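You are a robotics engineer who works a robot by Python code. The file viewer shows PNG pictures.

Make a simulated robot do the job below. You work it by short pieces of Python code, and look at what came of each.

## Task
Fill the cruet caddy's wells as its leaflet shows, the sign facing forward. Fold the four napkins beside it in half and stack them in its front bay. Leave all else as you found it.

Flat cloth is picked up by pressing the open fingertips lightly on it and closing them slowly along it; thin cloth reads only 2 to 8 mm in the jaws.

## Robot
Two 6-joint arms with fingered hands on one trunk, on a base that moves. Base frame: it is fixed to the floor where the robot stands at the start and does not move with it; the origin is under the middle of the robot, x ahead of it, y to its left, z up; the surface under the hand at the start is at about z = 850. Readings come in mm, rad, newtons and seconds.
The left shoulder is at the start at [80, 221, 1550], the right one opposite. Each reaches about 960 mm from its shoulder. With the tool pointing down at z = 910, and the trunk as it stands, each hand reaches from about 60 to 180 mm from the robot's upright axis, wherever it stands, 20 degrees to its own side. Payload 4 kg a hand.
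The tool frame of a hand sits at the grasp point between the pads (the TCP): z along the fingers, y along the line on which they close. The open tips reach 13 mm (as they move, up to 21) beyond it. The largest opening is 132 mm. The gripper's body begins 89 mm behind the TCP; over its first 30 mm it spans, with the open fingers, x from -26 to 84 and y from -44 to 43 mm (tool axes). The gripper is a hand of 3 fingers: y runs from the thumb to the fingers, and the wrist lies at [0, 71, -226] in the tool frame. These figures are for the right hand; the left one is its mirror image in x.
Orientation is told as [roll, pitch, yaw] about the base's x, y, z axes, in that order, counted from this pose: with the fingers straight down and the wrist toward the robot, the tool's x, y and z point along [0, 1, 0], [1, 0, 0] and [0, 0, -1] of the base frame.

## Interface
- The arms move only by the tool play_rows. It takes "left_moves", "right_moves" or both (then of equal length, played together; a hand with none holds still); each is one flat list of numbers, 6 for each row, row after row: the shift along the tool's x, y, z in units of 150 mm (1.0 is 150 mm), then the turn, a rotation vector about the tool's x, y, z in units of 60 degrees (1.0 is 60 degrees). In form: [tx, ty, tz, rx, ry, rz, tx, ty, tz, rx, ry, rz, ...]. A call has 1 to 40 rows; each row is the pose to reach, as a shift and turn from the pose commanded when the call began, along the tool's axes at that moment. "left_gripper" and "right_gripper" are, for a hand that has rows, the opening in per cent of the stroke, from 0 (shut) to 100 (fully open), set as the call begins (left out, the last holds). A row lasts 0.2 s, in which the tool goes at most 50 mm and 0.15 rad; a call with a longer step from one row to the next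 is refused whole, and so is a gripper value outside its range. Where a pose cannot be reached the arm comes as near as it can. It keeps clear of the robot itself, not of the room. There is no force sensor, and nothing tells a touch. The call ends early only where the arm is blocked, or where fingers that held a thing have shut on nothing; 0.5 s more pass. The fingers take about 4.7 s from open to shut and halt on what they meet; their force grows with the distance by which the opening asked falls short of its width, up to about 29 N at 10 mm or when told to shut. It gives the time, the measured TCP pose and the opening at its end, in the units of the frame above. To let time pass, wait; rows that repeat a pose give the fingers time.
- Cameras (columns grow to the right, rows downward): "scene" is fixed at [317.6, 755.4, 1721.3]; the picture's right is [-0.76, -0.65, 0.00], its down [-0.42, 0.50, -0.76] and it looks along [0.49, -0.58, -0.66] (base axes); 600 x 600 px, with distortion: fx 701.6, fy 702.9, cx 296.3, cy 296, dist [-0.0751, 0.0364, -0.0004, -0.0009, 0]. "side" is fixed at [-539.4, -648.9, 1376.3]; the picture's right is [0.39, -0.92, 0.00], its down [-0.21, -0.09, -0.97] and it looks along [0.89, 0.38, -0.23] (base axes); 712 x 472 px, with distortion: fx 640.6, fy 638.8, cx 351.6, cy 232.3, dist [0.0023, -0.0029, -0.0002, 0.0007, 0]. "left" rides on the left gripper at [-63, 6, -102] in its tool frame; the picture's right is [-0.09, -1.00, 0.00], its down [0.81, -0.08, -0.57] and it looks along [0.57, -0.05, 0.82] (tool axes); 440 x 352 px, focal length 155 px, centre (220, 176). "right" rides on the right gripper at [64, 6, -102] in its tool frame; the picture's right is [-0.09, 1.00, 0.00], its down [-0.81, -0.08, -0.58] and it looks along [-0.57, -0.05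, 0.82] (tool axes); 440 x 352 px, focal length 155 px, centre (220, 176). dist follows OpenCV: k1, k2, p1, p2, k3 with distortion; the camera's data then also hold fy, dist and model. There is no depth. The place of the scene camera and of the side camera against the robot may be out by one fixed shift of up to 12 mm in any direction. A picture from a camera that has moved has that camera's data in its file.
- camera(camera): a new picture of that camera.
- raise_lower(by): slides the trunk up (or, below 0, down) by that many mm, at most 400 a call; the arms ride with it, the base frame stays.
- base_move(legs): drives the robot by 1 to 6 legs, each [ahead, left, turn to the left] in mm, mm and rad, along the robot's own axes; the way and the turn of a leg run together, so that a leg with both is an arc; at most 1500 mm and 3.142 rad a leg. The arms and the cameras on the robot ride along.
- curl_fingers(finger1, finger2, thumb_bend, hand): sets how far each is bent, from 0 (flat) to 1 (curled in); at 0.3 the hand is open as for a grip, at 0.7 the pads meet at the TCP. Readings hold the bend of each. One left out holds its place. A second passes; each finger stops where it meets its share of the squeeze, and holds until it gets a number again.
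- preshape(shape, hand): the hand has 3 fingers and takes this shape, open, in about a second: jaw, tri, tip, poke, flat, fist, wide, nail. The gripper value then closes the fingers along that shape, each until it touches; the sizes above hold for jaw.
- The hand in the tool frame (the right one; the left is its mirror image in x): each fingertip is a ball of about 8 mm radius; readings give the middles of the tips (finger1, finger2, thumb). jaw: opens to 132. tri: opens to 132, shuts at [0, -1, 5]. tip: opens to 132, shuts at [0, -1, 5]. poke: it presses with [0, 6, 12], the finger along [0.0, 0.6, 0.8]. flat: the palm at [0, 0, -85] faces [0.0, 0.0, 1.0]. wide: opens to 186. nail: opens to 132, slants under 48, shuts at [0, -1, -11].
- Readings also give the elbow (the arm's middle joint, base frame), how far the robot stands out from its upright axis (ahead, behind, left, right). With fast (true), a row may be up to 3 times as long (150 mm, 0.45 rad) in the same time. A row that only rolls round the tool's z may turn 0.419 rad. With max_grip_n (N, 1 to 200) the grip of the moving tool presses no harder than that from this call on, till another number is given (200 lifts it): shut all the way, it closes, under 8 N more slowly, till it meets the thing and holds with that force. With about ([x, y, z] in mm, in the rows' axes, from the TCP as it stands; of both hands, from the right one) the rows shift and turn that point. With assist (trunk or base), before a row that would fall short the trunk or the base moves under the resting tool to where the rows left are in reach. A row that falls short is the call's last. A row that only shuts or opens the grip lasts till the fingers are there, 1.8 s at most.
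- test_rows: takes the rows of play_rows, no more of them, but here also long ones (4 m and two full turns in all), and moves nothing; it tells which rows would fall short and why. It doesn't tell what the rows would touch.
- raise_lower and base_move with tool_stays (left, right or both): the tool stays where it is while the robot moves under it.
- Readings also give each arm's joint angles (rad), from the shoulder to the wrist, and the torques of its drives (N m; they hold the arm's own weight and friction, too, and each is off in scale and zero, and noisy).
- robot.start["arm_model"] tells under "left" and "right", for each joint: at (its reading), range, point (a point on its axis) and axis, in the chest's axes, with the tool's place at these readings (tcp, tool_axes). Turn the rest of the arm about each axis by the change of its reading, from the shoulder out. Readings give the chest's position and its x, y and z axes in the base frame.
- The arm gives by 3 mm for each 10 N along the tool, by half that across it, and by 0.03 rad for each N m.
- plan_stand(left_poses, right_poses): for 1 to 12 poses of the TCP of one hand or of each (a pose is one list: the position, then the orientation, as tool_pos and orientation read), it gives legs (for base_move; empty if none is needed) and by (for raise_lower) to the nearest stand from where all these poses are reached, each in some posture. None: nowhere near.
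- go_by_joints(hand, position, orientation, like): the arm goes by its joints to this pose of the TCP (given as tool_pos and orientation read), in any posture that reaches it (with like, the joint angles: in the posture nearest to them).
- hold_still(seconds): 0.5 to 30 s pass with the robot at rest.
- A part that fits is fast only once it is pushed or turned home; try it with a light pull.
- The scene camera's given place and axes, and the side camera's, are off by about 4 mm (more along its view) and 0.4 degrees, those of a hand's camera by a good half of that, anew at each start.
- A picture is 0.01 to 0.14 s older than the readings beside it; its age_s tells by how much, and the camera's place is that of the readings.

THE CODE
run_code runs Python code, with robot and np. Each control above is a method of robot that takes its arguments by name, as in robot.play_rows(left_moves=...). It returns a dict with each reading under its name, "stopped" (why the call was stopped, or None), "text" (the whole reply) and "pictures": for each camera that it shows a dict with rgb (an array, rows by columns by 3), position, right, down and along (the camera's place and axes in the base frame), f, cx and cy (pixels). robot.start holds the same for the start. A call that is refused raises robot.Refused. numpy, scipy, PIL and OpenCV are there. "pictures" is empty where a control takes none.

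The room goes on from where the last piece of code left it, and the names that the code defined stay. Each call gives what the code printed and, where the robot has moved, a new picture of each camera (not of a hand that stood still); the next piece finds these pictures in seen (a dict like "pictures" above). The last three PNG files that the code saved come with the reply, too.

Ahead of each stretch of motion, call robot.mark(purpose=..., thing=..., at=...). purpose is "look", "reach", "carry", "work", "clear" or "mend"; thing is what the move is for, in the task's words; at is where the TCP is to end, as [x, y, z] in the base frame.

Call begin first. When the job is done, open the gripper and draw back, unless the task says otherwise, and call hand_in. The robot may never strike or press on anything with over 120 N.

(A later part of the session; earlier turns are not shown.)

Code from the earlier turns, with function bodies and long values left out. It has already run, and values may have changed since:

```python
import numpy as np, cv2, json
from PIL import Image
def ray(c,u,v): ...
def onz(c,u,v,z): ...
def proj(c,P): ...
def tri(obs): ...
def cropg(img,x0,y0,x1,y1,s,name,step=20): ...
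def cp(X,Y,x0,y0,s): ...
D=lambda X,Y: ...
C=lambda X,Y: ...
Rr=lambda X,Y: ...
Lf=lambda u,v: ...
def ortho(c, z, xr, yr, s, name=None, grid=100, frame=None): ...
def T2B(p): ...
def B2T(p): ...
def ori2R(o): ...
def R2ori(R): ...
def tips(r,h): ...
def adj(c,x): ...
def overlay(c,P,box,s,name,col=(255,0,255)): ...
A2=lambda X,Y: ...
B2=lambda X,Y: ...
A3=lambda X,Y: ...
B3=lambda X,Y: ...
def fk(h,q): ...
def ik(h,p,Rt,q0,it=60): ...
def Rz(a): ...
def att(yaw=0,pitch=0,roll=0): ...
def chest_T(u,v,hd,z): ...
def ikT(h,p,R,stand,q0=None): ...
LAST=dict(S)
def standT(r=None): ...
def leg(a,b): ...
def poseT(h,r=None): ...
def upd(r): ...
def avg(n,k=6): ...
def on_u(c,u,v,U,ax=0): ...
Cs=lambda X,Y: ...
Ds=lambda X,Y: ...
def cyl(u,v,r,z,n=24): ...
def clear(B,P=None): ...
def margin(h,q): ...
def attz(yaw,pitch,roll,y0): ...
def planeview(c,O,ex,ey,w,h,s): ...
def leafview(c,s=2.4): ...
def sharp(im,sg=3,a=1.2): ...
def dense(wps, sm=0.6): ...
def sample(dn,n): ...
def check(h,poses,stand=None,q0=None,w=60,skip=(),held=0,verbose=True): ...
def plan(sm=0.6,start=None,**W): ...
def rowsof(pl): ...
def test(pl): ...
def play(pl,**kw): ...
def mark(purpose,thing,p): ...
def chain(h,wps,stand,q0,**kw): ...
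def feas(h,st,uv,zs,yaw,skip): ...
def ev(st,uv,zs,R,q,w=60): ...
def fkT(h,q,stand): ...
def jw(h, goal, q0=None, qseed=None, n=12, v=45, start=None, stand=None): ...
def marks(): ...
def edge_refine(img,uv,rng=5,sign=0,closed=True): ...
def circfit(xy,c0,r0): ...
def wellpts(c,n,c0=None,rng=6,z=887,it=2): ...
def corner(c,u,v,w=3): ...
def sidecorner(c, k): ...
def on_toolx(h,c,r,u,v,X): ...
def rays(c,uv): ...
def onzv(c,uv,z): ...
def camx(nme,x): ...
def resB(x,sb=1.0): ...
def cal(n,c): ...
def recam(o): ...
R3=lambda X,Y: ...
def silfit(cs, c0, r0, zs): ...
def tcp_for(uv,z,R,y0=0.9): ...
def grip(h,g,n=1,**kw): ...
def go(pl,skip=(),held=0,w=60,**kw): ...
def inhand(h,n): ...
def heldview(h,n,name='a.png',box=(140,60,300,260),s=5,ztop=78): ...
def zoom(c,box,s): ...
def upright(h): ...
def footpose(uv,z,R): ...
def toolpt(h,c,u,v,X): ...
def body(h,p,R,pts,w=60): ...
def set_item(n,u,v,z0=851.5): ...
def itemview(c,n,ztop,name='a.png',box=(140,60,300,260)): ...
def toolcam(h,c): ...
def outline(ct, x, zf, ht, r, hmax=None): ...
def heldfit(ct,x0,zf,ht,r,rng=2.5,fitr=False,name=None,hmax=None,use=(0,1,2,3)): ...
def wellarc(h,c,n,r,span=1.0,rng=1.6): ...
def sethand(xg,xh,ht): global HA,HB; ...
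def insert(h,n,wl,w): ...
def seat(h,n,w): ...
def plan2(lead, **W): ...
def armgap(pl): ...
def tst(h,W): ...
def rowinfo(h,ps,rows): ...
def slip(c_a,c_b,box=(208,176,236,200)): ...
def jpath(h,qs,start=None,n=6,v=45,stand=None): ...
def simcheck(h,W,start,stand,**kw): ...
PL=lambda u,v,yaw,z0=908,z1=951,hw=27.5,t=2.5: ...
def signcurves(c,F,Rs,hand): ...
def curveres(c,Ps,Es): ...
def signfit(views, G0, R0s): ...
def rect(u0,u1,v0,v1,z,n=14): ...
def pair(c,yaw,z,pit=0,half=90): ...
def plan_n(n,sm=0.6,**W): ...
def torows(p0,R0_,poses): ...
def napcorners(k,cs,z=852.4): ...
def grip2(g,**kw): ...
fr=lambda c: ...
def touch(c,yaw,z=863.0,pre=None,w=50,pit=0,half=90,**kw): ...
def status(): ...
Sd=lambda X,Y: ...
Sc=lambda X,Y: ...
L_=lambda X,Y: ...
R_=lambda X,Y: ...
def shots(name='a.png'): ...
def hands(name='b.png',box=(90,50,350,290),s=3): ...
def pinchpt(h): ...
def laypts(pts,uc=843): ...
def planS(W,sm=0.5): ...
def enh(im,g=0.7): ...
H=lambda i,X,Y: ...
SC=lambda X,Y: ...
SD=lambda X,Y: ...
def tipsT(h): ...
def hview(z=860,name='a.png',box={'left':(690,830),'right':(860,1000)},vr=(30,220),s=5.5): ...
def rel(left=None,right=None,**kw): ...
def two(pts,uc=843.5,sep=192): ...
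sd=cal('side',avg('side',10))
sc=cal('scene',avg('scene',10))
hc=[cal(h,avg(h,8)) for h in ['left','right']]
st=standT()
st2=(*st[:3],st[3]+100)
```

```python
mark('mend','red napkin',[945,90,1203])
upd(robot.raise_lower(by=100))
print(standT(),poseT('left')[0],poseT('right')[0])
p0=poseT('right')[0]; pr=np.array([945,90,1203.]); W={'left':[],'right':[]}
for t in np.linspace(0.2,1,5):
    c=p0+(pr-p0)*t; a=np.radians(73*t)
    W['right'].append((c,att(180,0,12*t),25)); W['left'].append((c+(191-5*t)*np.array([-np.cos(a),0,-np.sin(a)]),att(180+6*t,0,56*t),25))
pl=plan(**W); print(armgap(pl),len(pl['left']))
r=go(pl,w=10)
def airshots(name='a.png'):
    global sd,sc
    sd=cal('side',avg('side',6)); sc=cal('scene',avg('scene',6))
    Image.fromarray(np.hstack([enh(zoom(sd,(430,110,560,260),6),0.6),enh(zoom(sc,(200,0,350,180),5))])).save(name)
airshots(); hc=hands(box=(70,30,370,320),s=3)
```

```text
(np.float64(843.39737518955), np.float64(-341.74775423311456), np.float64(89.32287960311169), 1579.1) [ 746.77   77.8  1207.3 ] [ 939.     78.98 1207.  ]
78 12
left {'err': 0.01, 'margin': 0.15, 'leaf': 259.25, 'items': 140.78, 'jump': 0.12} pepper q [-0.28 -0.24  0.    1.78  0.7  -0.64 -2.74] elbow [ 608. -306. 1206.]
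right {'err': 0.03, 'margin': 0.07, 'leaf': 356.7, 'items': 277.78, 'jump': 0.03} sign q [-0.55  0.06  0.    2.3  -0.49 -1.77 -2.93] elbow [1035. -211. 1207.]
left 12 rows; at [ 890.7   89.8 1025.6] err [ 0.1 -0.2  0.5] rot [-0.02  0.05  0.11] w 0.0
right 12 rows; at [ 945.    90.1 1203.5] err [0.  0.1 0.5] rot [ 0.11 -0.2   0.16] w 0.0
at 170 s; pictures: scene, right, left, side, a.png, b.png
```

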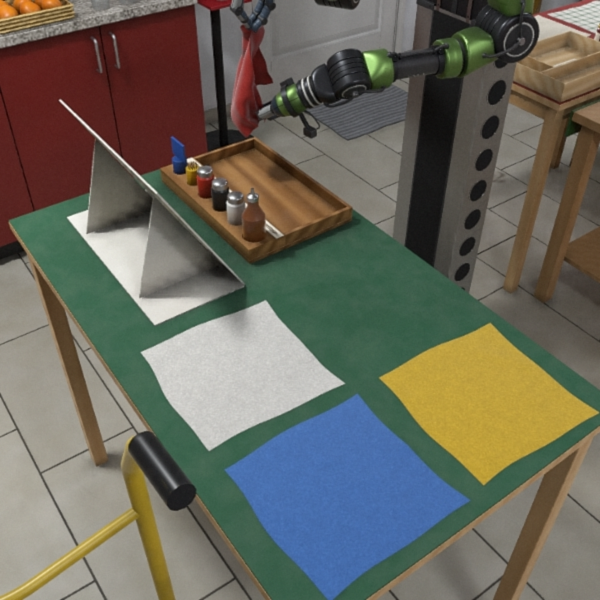

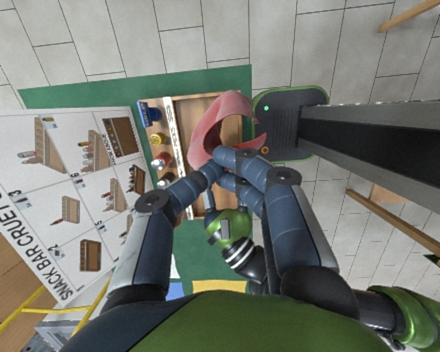

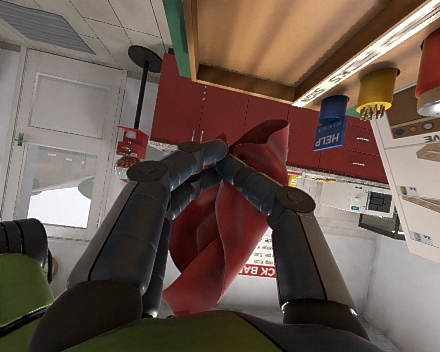

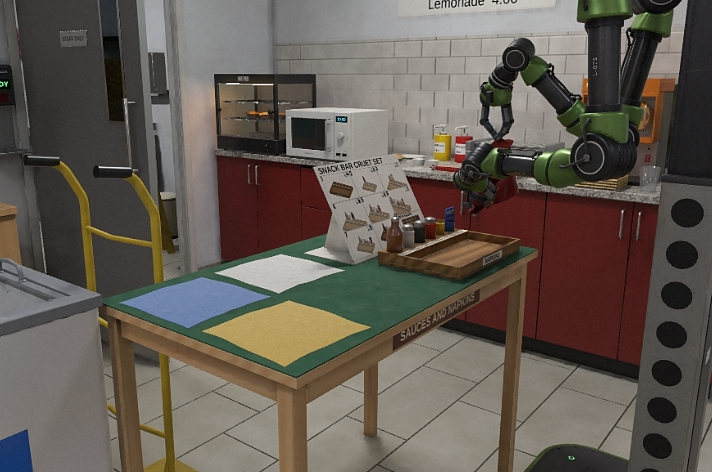

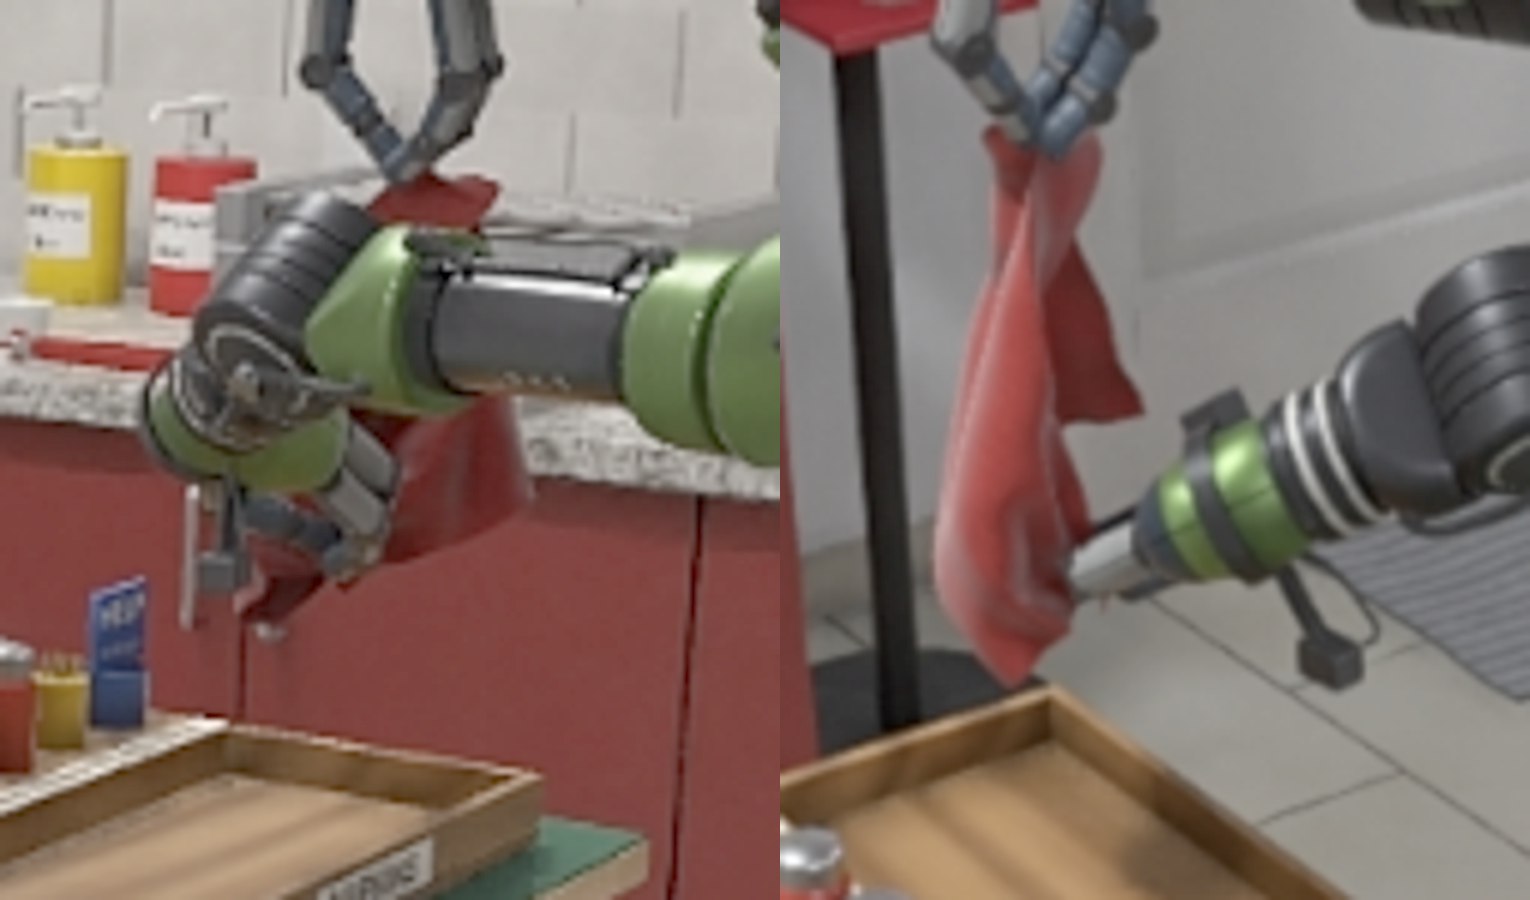

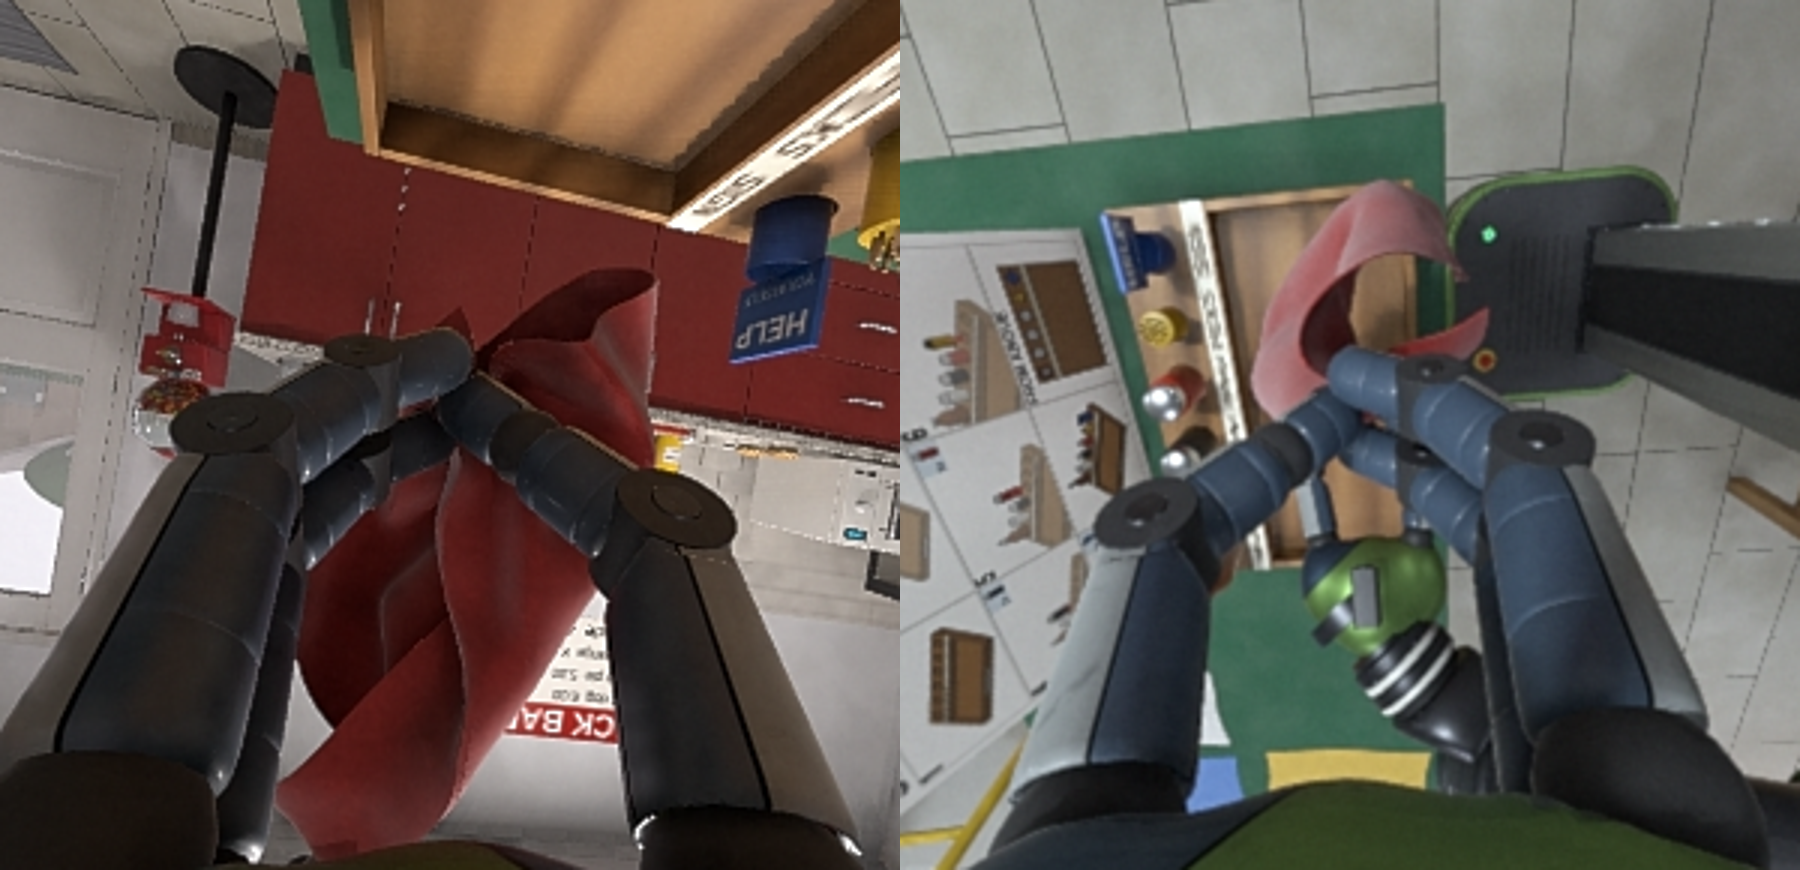

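```python
mark('mend','red napkin',poseT('left')[0])
z=poseT('left')[1][:,2]
r=rel(left=[z*3,z*6,z*8,z*8,z*8],left_gripper=28)
airshots(); hc=hands(box=(70,30,370,320),s=3)
```

```text
left [ 897.7   89.2 1020.8] w 35.9 tips [[-12.3, 26.1, 5.0], [12.1, 26.2, 5.2], [-0.1, -28.3, 4.7]] tq [ 0.7  5.8 -0.2  7.2  0.5  0.6  0.1]
at 177 s; pictures: scene, left, side, a.png, b.png
```

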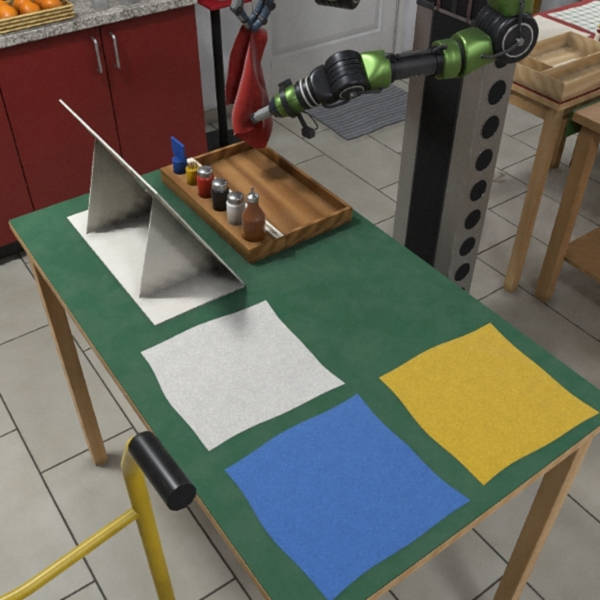

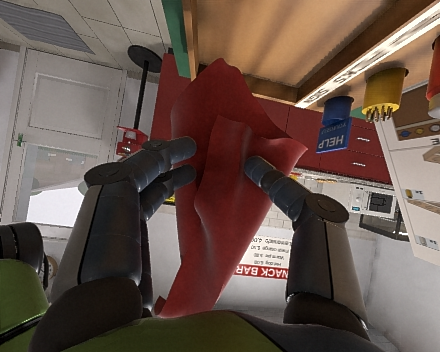

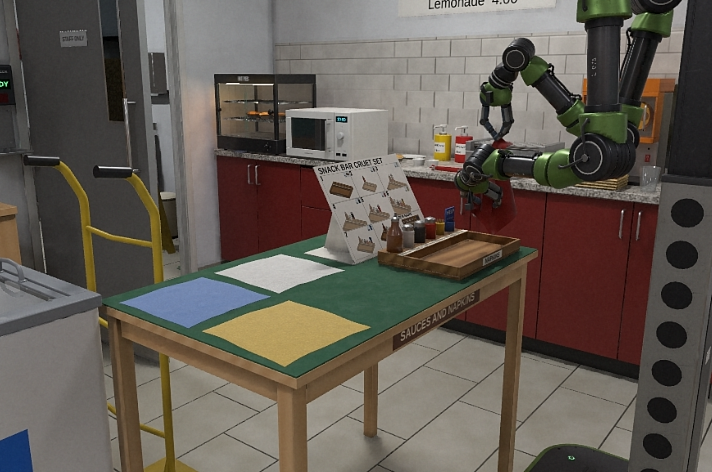

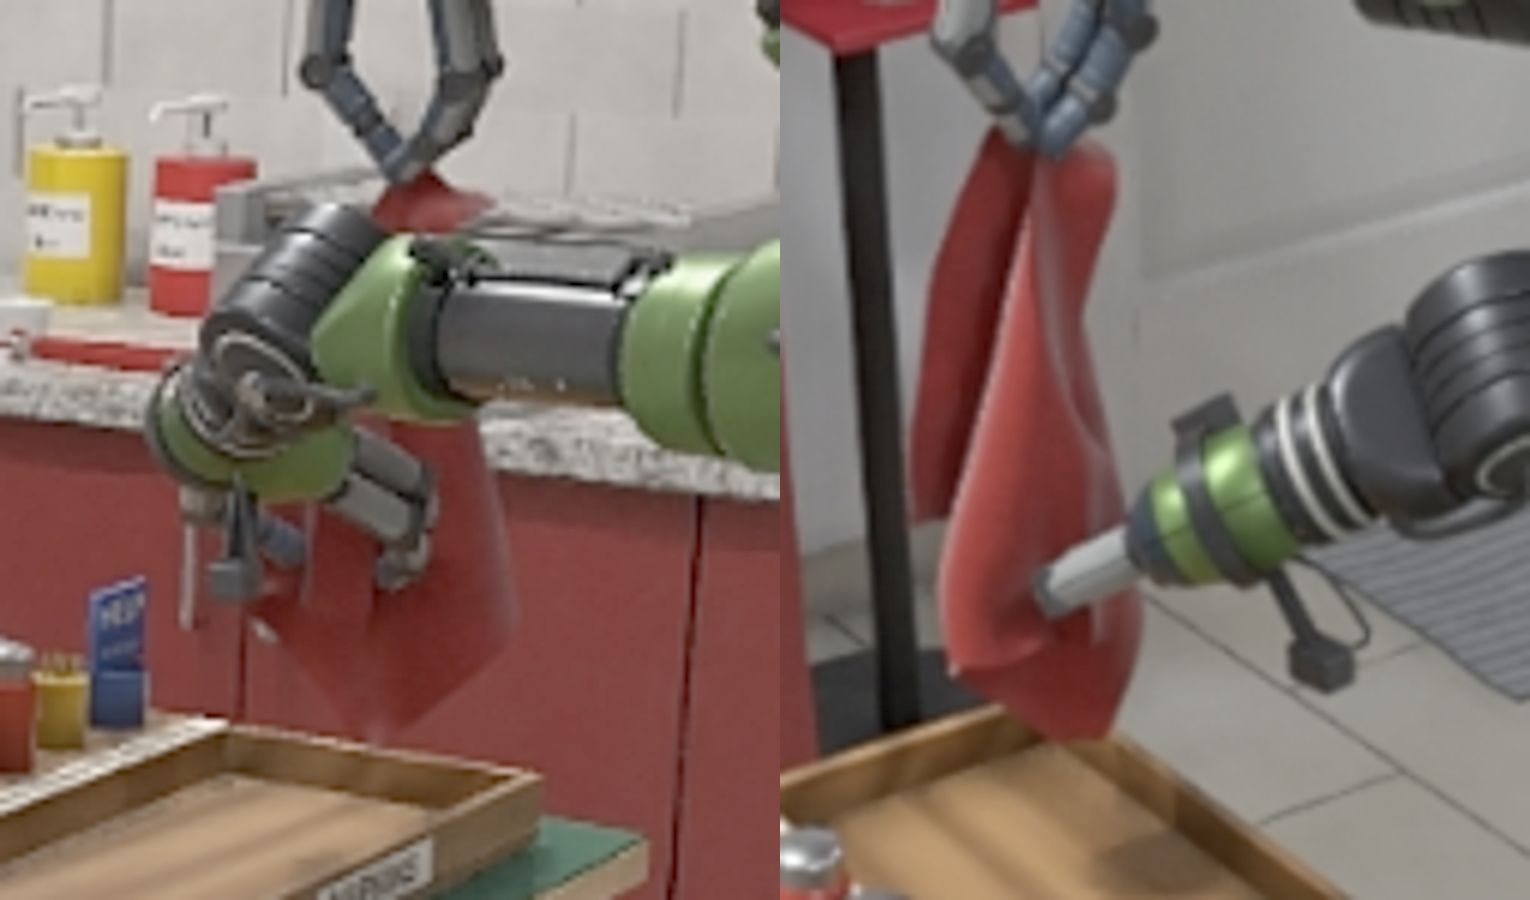

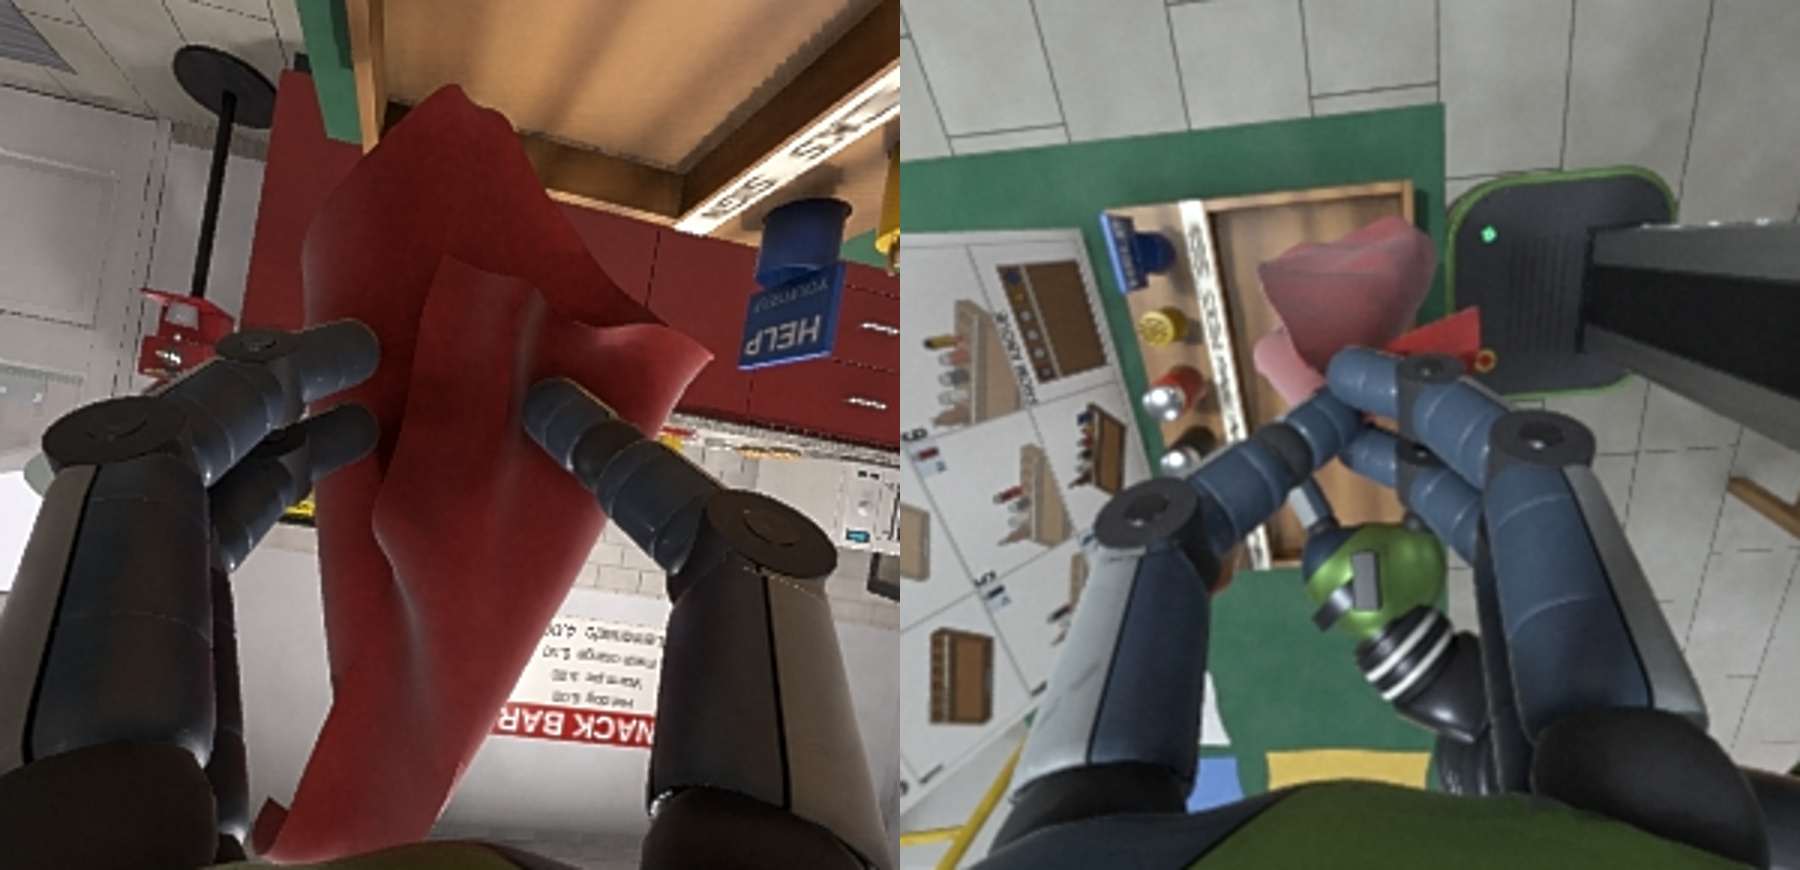

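```python
sd=cal('side',avg('side',12)); sc=cal('scene',avg('scene',12)); hc=[cal(h,avg(h,8)) for h in ['left','right']]
def stretch(im,lo=1,hi=99):
    g=im.astype(float); a,b=np.percentile(g[...,0],[lo,hi]); return np.clip((g-a*np.array([1,.3,.3]))/(b-a)*255,0,255).astype(np.uint8)
Image.fromarray(enh(zoom(hc[0],(160,95,320,275),6),0.55)).save('c.png')
P=[]
for X,Y in [(445,257),(410,380),(375,515),(540,290),(713,355)]:
    o,d=ray(hc[0],*cp(X,Y,70,30,3)); P+=[o+d*t for t in np.arange(70,190,10)]
P=np.array(P)
a=overlay(sc,P,(225,80,285,150),14,None,(0,255,0)); b=zoom(sc,(225,80,285,150),14)
Image.fromarray(np.hstack([a,enh(b)])).save('a.png')
a=overlay(sd,P,(462,180,522,240),14,None,(0,255,0)); b=zoom(sd,(462,180,522,240),14)
Image.fromarray(np.hstack([enh(a,0.6),np.repeat(np.clip((b[...,:1].astype(float)-60)*4,0,255).astype(np.uint8),3,2)])).save('b.png')
```

```text
at 177 s; pictures: c.png, a.png, b.png
```

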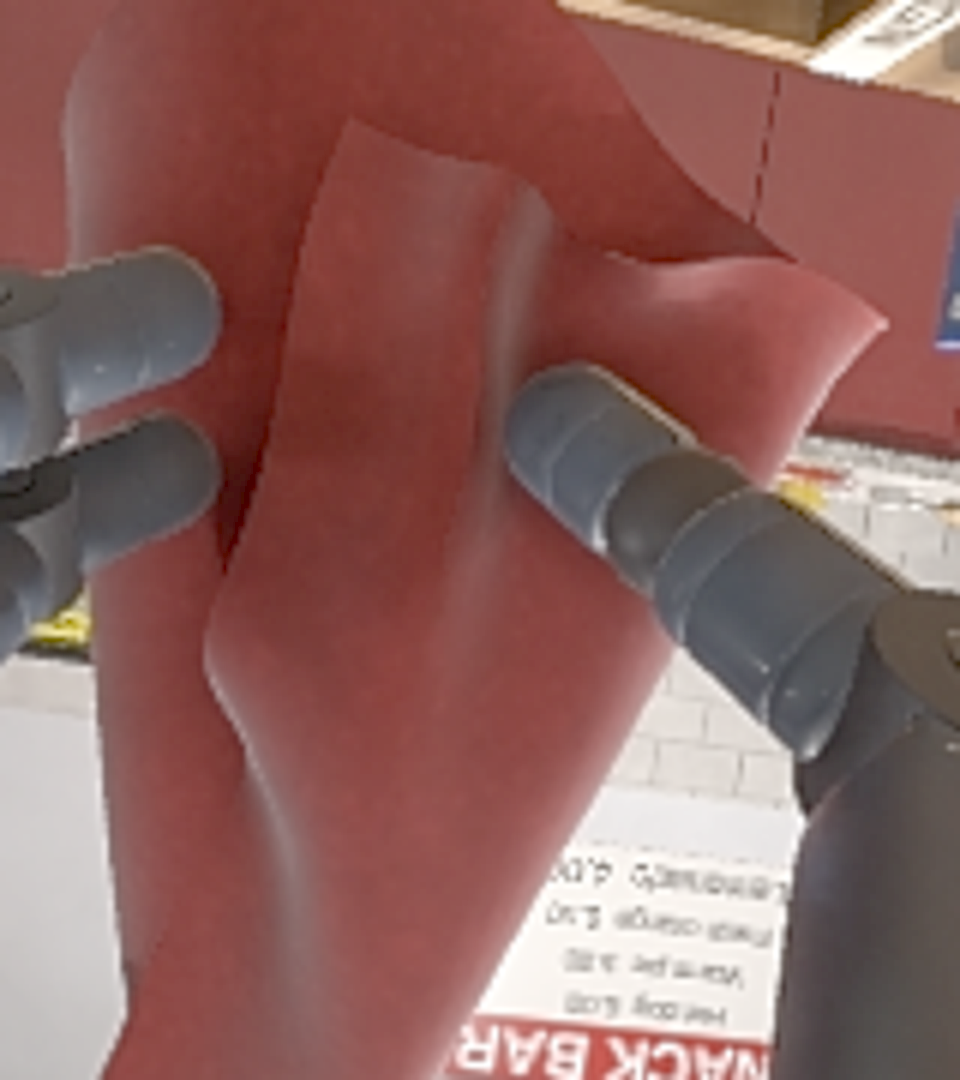

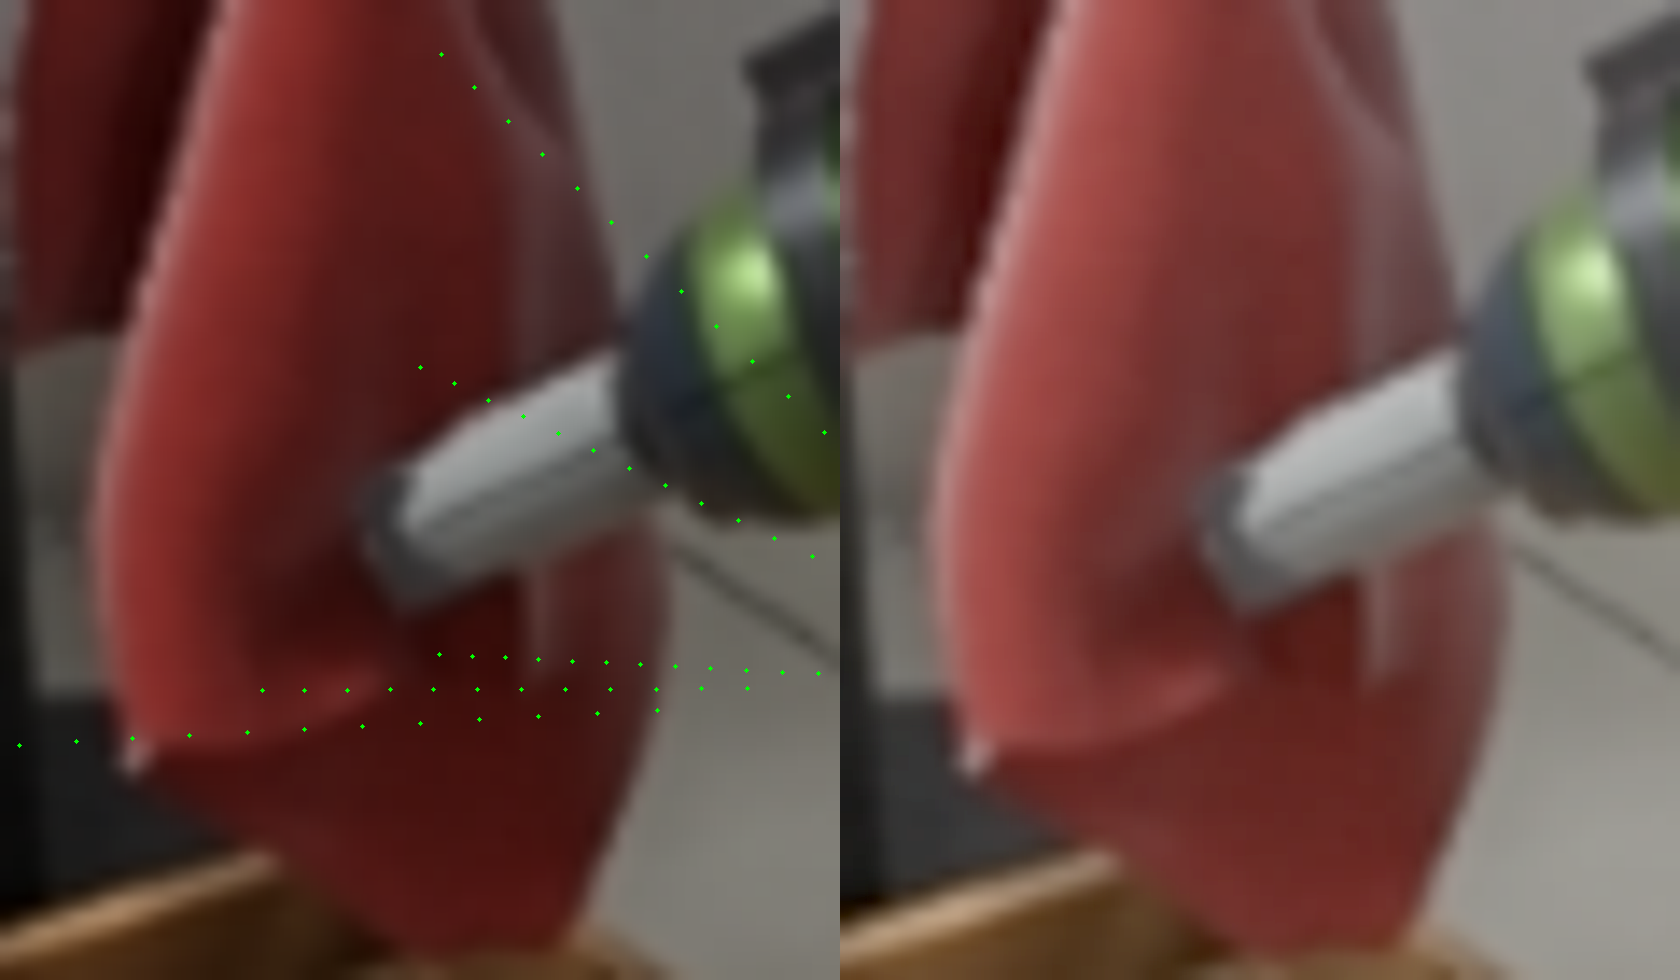

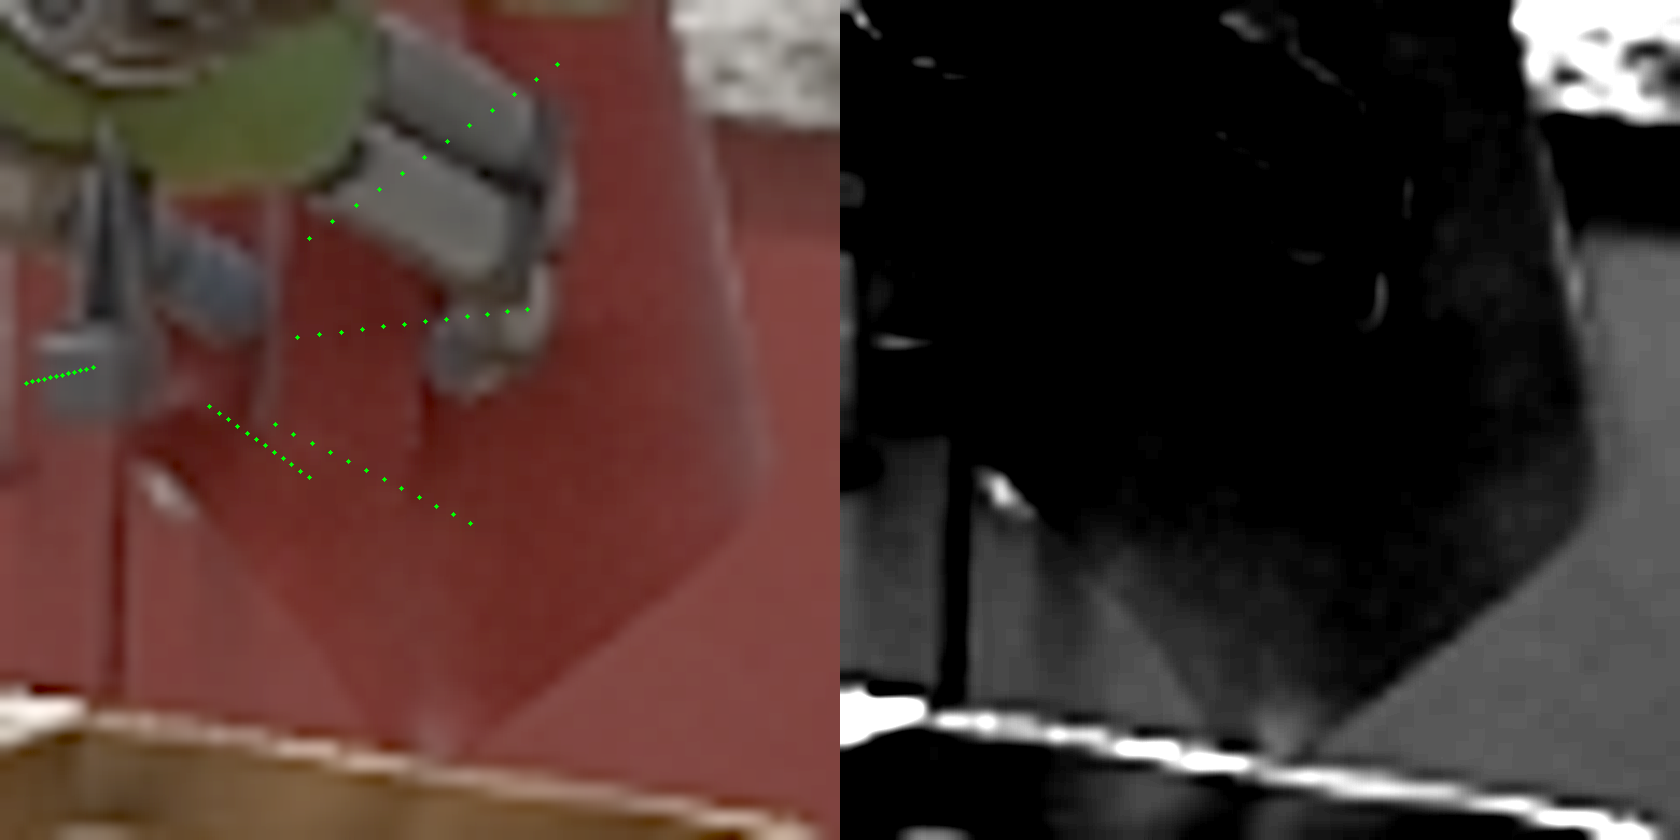

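```python
p,R=poseT('left')
for nm,X,Y,ts in [('corner',445,257,[145,150]),('hem',410,380,[125,130,140]),('hem up',375,515,[130,145,160]),('crease',540,290,[125,135]),('far',713,355,[160])]:
    o,d=ray(hc[0],*cp(X,Y,70,30,3))
    for t in ts:
        q=B2T(o+d*t); print(nm,t,q.round(1),(R.T@(q-p)).round(1))
print(R.round(2))
```

```text
corner 145 [916.8  81.5 976. ] [-27.1   5.   40.9]
corner 150 [921.5  81.7 974.2] [-25.9   4.9  45.8]
hem 125 [ 905.5   77.2 1014.2] [-2.4 11.8 10.2]
hem 130 [ 910.5   77.3 1013.7] [-0.  12.  14.6]
hem 140 [ 920.4   77.4 1012.6] [ 4.7 12.4 23.4]
hem up 130 [ 908.7   73.9 1051.8] [30.1 18.6 -8.2]
hem up 145 [ 923.5   73.7 1054.6] [40.6 20.   2.4]
hem up 160 [ 938.2   73.4 1057.5] [51.1 21.4 13. ]
crease 125 [895.8 105.6 987. ] [-27.1 -19.3  17.4]
crease 135 [905.  108.  983.8] [-24.4 -21.4  26.8]
far 160 [909.6 164.2 990.6] [-10.4 -76.5  26.9]
[[ 0.56  0.06  0.83]
 [ 0.11 -0.99  0.  ]
 [ 0.82  0.09 -0.56]]
at 177 s; pictures: none, as the robot has not moved
```

```python
L=lambda X,Y:(hc[0],*cp(X,Y,70,30,3))
for nm,o in [('rear edge',[L(303,245),(sd,*cp(765,480,462,180,14)),(sc,*cp(668,610,225,80,14))]),('low corner',[L(452,85),(sd,*cp(440,760,462,180,14))]),('far pt',[L(713,355),(sc,*cp(132,770,225,80,14))])]:
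    P,res=tri(o); print(nm,B2T(P).round(1),res)
def attH(phi,tilt):
    # z along phi (from +u toward +v), tilted down; x up; y=z cross x
    z=np.array([np.cos(np.radians(phi))*np.cos(np.radians(tilt)),np.sin(np.radians(phi))*np.cos(np.radians(tilt)),-np.sin(np.radians(tilt))])
    x=np.array([0,0,1.])-z*z[2]; x/=np.linalg.norm(x); return np.stack([x,np.cross(z,x),z],1)
print(attH(0,34).round(2))
for phi in (55,65,75,90):
  for tilt in (34,20,10):
    Rg=attH(phi,tilt); g=np.array([906,93,1003.]); pre=g-Rg[:,2]*55
    pl=plan(left=[(p-R[:,2]*25,R,25),(pre,Rg,25),(g,Rg,25)])
    q,w_=check('left',pl['left'],w=30,verbose=False)
    print(phi,tilt,len(pl['left']),{k:round(float(v),2) for k,v in w_.items()},q.round(2),armgap(pl))
```

```text
rear edge [961.1  29.7 965.9] [0.7, 13.5, 13.3]
low corner [928.   75.8 918. ] [0.9, 0.9]
far pt [908.9 165.  988.3] [2.4, 2.4]
[[ 0.56  0.    0.83]
 [ 0.   -1.    0.  ]
 [ 0.83  0.   -0.56]]
55 34 13 {'err': 0.02, 'margin': 0.28, 'leaf': 256.84, 'items': 136.18, 'jump': 0.48} [-0.97 -0.25  0.    1.7  -1.13 -1.16 -0.48] 92
55 20 14 {'err': 0.05, 'margin': 0.28, 'leaf': 256.57, 'items': 135.9, 'jump': 0.71} [-1.01 -0.27  0.    1.57 -1.4  -1.09 -0.06] 116
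55 10 14 {'err': 0.03, 'margin': 0.27, 'leaf': 256.73, 'items': 136.08, 'jump': 1.18} [-1.03 -0.25  0.    1.43 -1.61 -1.12  0.25] 116
65 34 15 {'err': 0.05, 'margin': 0.28, 'leaf': 256.65, 'items': 135.99, 'jump': 0.45} [-1.05 -0.18  0.    1.64 -1.14 -1.39 -0.38] 62
65 20 15 {'err': 0.05, 'margin': 0.28, 'leaf': 256.74, 'items': 136.09, 'jump': 0.65} [-1.1  -0.19  0.    1.5  -1.35 -1.35 -0.02] 98
65 10 16 {'err': 0.04, 'margin': 0.27, 'leaf': 256.65, 'items': 135.99, 'jump': 0.93} [-1.13 -0.17  0.    1.36 -1.5  -1.37  0.25] 116
75 34 16 {'err': 0.04, 'margin': 0.28, 'leaf': 256.83, 'items': 136.18, 'jump': 0.47} [-1.1  -0.1   0.    1.56 -1.12 -1.59 -0.28] 30
75 20 17 {'err': 0.03, 'margin': 0.28, 'leaf': 256.65, 'items': 135.99, 'jump': 0.61} [-1.16 -0.1   0.    1.42 -1.29 -1.57  0.03] 62
75 10 17 {'err': 0.04, 'margin': 0.28, 'leaf': 256.74, 'items': 136.08, 'jump': 0.82} [-1.19 -0.07  0.    1.27 -1.42 -1.59  0.27] 94
90 34 19 {'err': 0.04, 'margin': 0.06, 'leaf': 256.65, 'items': 135.99, 'jump': 0.44} [-1.13  0.04  0.    1.41 -1.07 -1.84 -0.14] -3
90 20 19 {'err': 0.05, 'margin': 0.07, 'leaf': 256.74, 'items': 136.08, 'jump': 0.55} [-1.19  0.06  0.    1.25 -1.2  -1.83  0.13] 22
90 10 19 {'err': 0.04, 'margin': 0.06, 'leaf': 256.83, 'items': 136.17, 'jump': 0.7} [-1.22  0.1   0.    1.07 -1.29 -1.85  0.35] 58
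at 177 s; pictures: none, as the robot has not moved
```

```python
pr,Rr=poseT('right'); pl_,Rl=poseT('left')
Rg=attH(18,30); hem=np.array([945,90,0])+Rz(np.radians(-70))@np.array([-30,-12,0]); hem[2]=1003; print(hem)
pre=hem-Rg[:,2]*70
pin=pr+Rr@[0,0,6]
Wr=[(pr,Rr,25)]+[(pin-(Rz(np.radians(-70*t))@Rr)@[0,0,6],Rz(np.radians(-70*t))@Rr,25) for t in (0.25,0.5,0.75,1)]
A=plan(left=[(pl_-Rl[:,2]*35,Rl,25),(pre,Rg,25)])['left']; B=plan(right=Wr[1:])['right']
print(len(A),len(B))
n=max(len(A),len(B)+3); pl={'left':A+[A[-1]]*(n-len(A)),'right':[(pr,Rr)]*(n-len(B))+B}
print(armgap(pl))
mark('mend','red napkin',pre)
r=go(pl,w=36)
airshots(); hc=hands(box=(70,30,370,320),s=3)
```

```text
[ 923.46  114.09 1003.  ]
6 13
114
left {'err': 0.03, 'margin': 0.25, 'leaf': 255.54, 'items': 133.97, 'jump': 0.16} paprika q [-0.33 -0.37  0.    1.86  0.42 -0.34 -2.38] elbow [ 590. -351. 1216.]
right {'err': 100.64, 'margin': 0.0, 'leaf': 348.28, 'items': 270.94, 'jump': 0.07} sign q [-0.53  0.3   0.    2.   -1.01 -2.01 -2.21] elbow [ 993. -133. 1233.]
Traceback (most recent call last):
  File "code119", line 11, in <module>
    r=go(pl,w=36)
  File "code28", line 10, in go
    if 'every row is in reach' not in r['text']: raise RuntimeError(r['text'][:600])
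                                                 ^^^^^^^^^^^^^^^^^^^^^^^^^^^^^^^^^^^
RuntimeError: right hand would fall short: row 10, 11, 12, 13, 14, 15, 16 (row 10: joint 5 at its end (1 is at the shoulder); short by 1.0 mm and 0.07 rad; no clear posture reaches the last pose from here; it does with the base -141.0 mm ahead and 141.0 to the left; with assist the robot looks for a place from which the rows are in reach)
left fingertips at the last pose, as now bent (base frame): [[1247.0, -301.0, 1025.0], [1259.0, -299.0, 1046.0], [1250.0, -246.0, 1036.0]]
right fingertips at the last pose, as now bent (base frame): [[1321.0, -311.0, 1201.0], [1320.0, -288.0, 1196.0], [1328.0, -298.0, 120
at 177 s; pictures: scene, side
```

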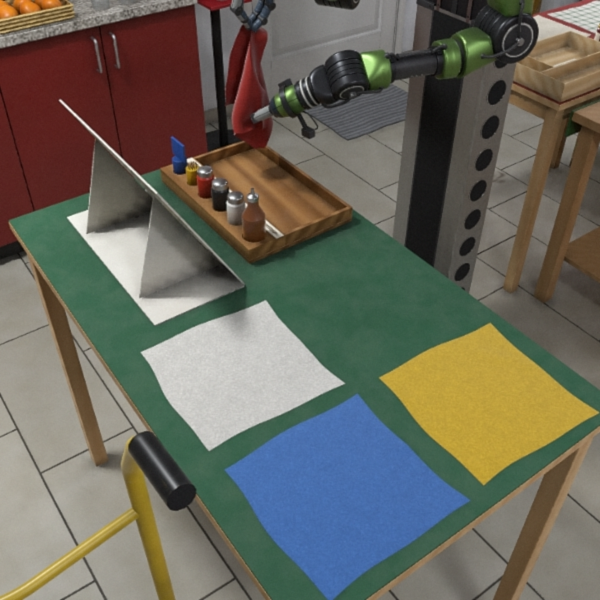

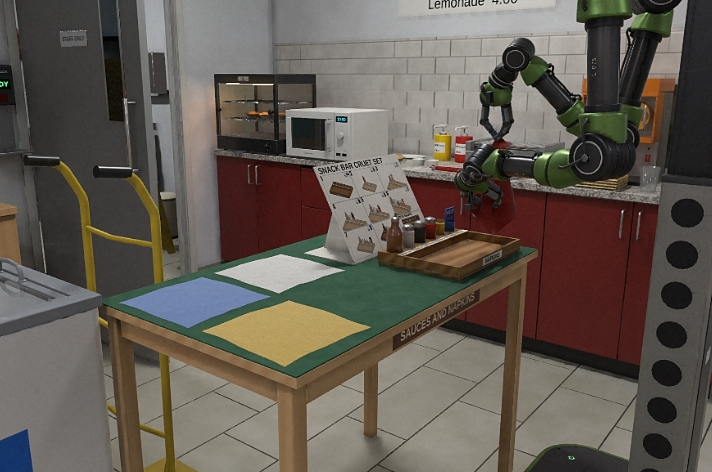

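```python
for pit,ro in [(10,0),(20,0),(15,-10),(20,-10)]:
    Wr=[(pin-att(180-70*t,pit*t,12+(ro-12)*t)@[0,0,6],att(180-70*t,pit*t,12+(ro-12)*t),25) for t in (0.25,0.5,0.75,1)]
    B=plan(right=Wr)['right']; print(pit,ro,len(B)); check('right',B,w=5)
```

```text
10 0 13
right {'err': 36.04, 'margin': 0.0, 'leaf': 358.68, 'items': 279.61, 'jump': 0.1} sign q [-0.59  0.09  0.    2.26 -0.96 -2.01 -1.91] elbow [1026. -201. 1210.]
20 0 14
right {'err': 0.55, 'margin': 0.0, 'leaf': 358.79, 'items': 279.64, 'jump': 0.1} sign q [-0.65 -0.01  0.    2.32 -1.   -2.01 -1.76] elbow [1046. -235. 1204.]
15 -10 14
right {'err': 14.42, 'margin': 0.0, 'leaf': 358.72, 'items': 279.62, 'jump': 0.1} sign q [-0.51  0.    0.    2.36 -0.77 -2.01 -1.77] elbow [1046. -226. 1205.]
20 -10 15
right {'err': 0.05, 'margin': 0.02, 'leaf': 358.76, 'items': 279.63, 'jump': 0.1} sign q [-0.55 -0.05  0.    2.39 -0.8  -1.99 -1.68] elbow [1056. -245. 1203.]
at 177 s; pictures: none, as the robot has not moved
```

```python
pit,ro=27,-8
Wr=[(pin-[0,0,4*t]-att(180-70*t,pit*t,12+(ro-12)*t)@[0,0,6],att(180-70*t,pit*t,12+(ro-12)*t),25) for t in (0.25,0.5,0.75,1)]
B=plan(right=Wr)['right']
n=max(len(A),len(B)+2); pl={'left':A+[A[-1]]*(n-len(A)),'right':[(pr,Rr)]*(n-len(B))+B}
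print(armgap(pl))
mark('mend','red napkin',pre)
r=go(pl,w=36)
airshots(); hc=hands(box=(70,30,370,320),s=3)
```

```text
115
left {'err': 0.03, 'margin': 0.25, 'leaf': 255.54, 'items': 133.97, 'jump': 0.16} paprika q [-0.33 -0.37  0.    1.86  0.42 -0.34 -2.38] elbow [ 590. -351. 1216.]
right {'err': 0.01, 'margin': 0.07, 'leaf': 348.59, 'items': 271.12, 'jump': 0.11} sign q [-0.62 -0.13  0.    2.4  -0.89 -1.89 -1.56] elbow [1071. -269. 1203.]
left 17 rows; at [ 865.6   95.7 1038.4] err [-0.2  0.3  0.4] rot [-0.1  -0.44 -0.31] w 35.7
right 17 rows; at [ 947.5   87.  1199.5] err [ 0.4 -0.4  0.6] rot [-0.01  0.12 -0.18] w 0.0
at 182 s; pictures: scene, right, left, side, a.png, b.png
```

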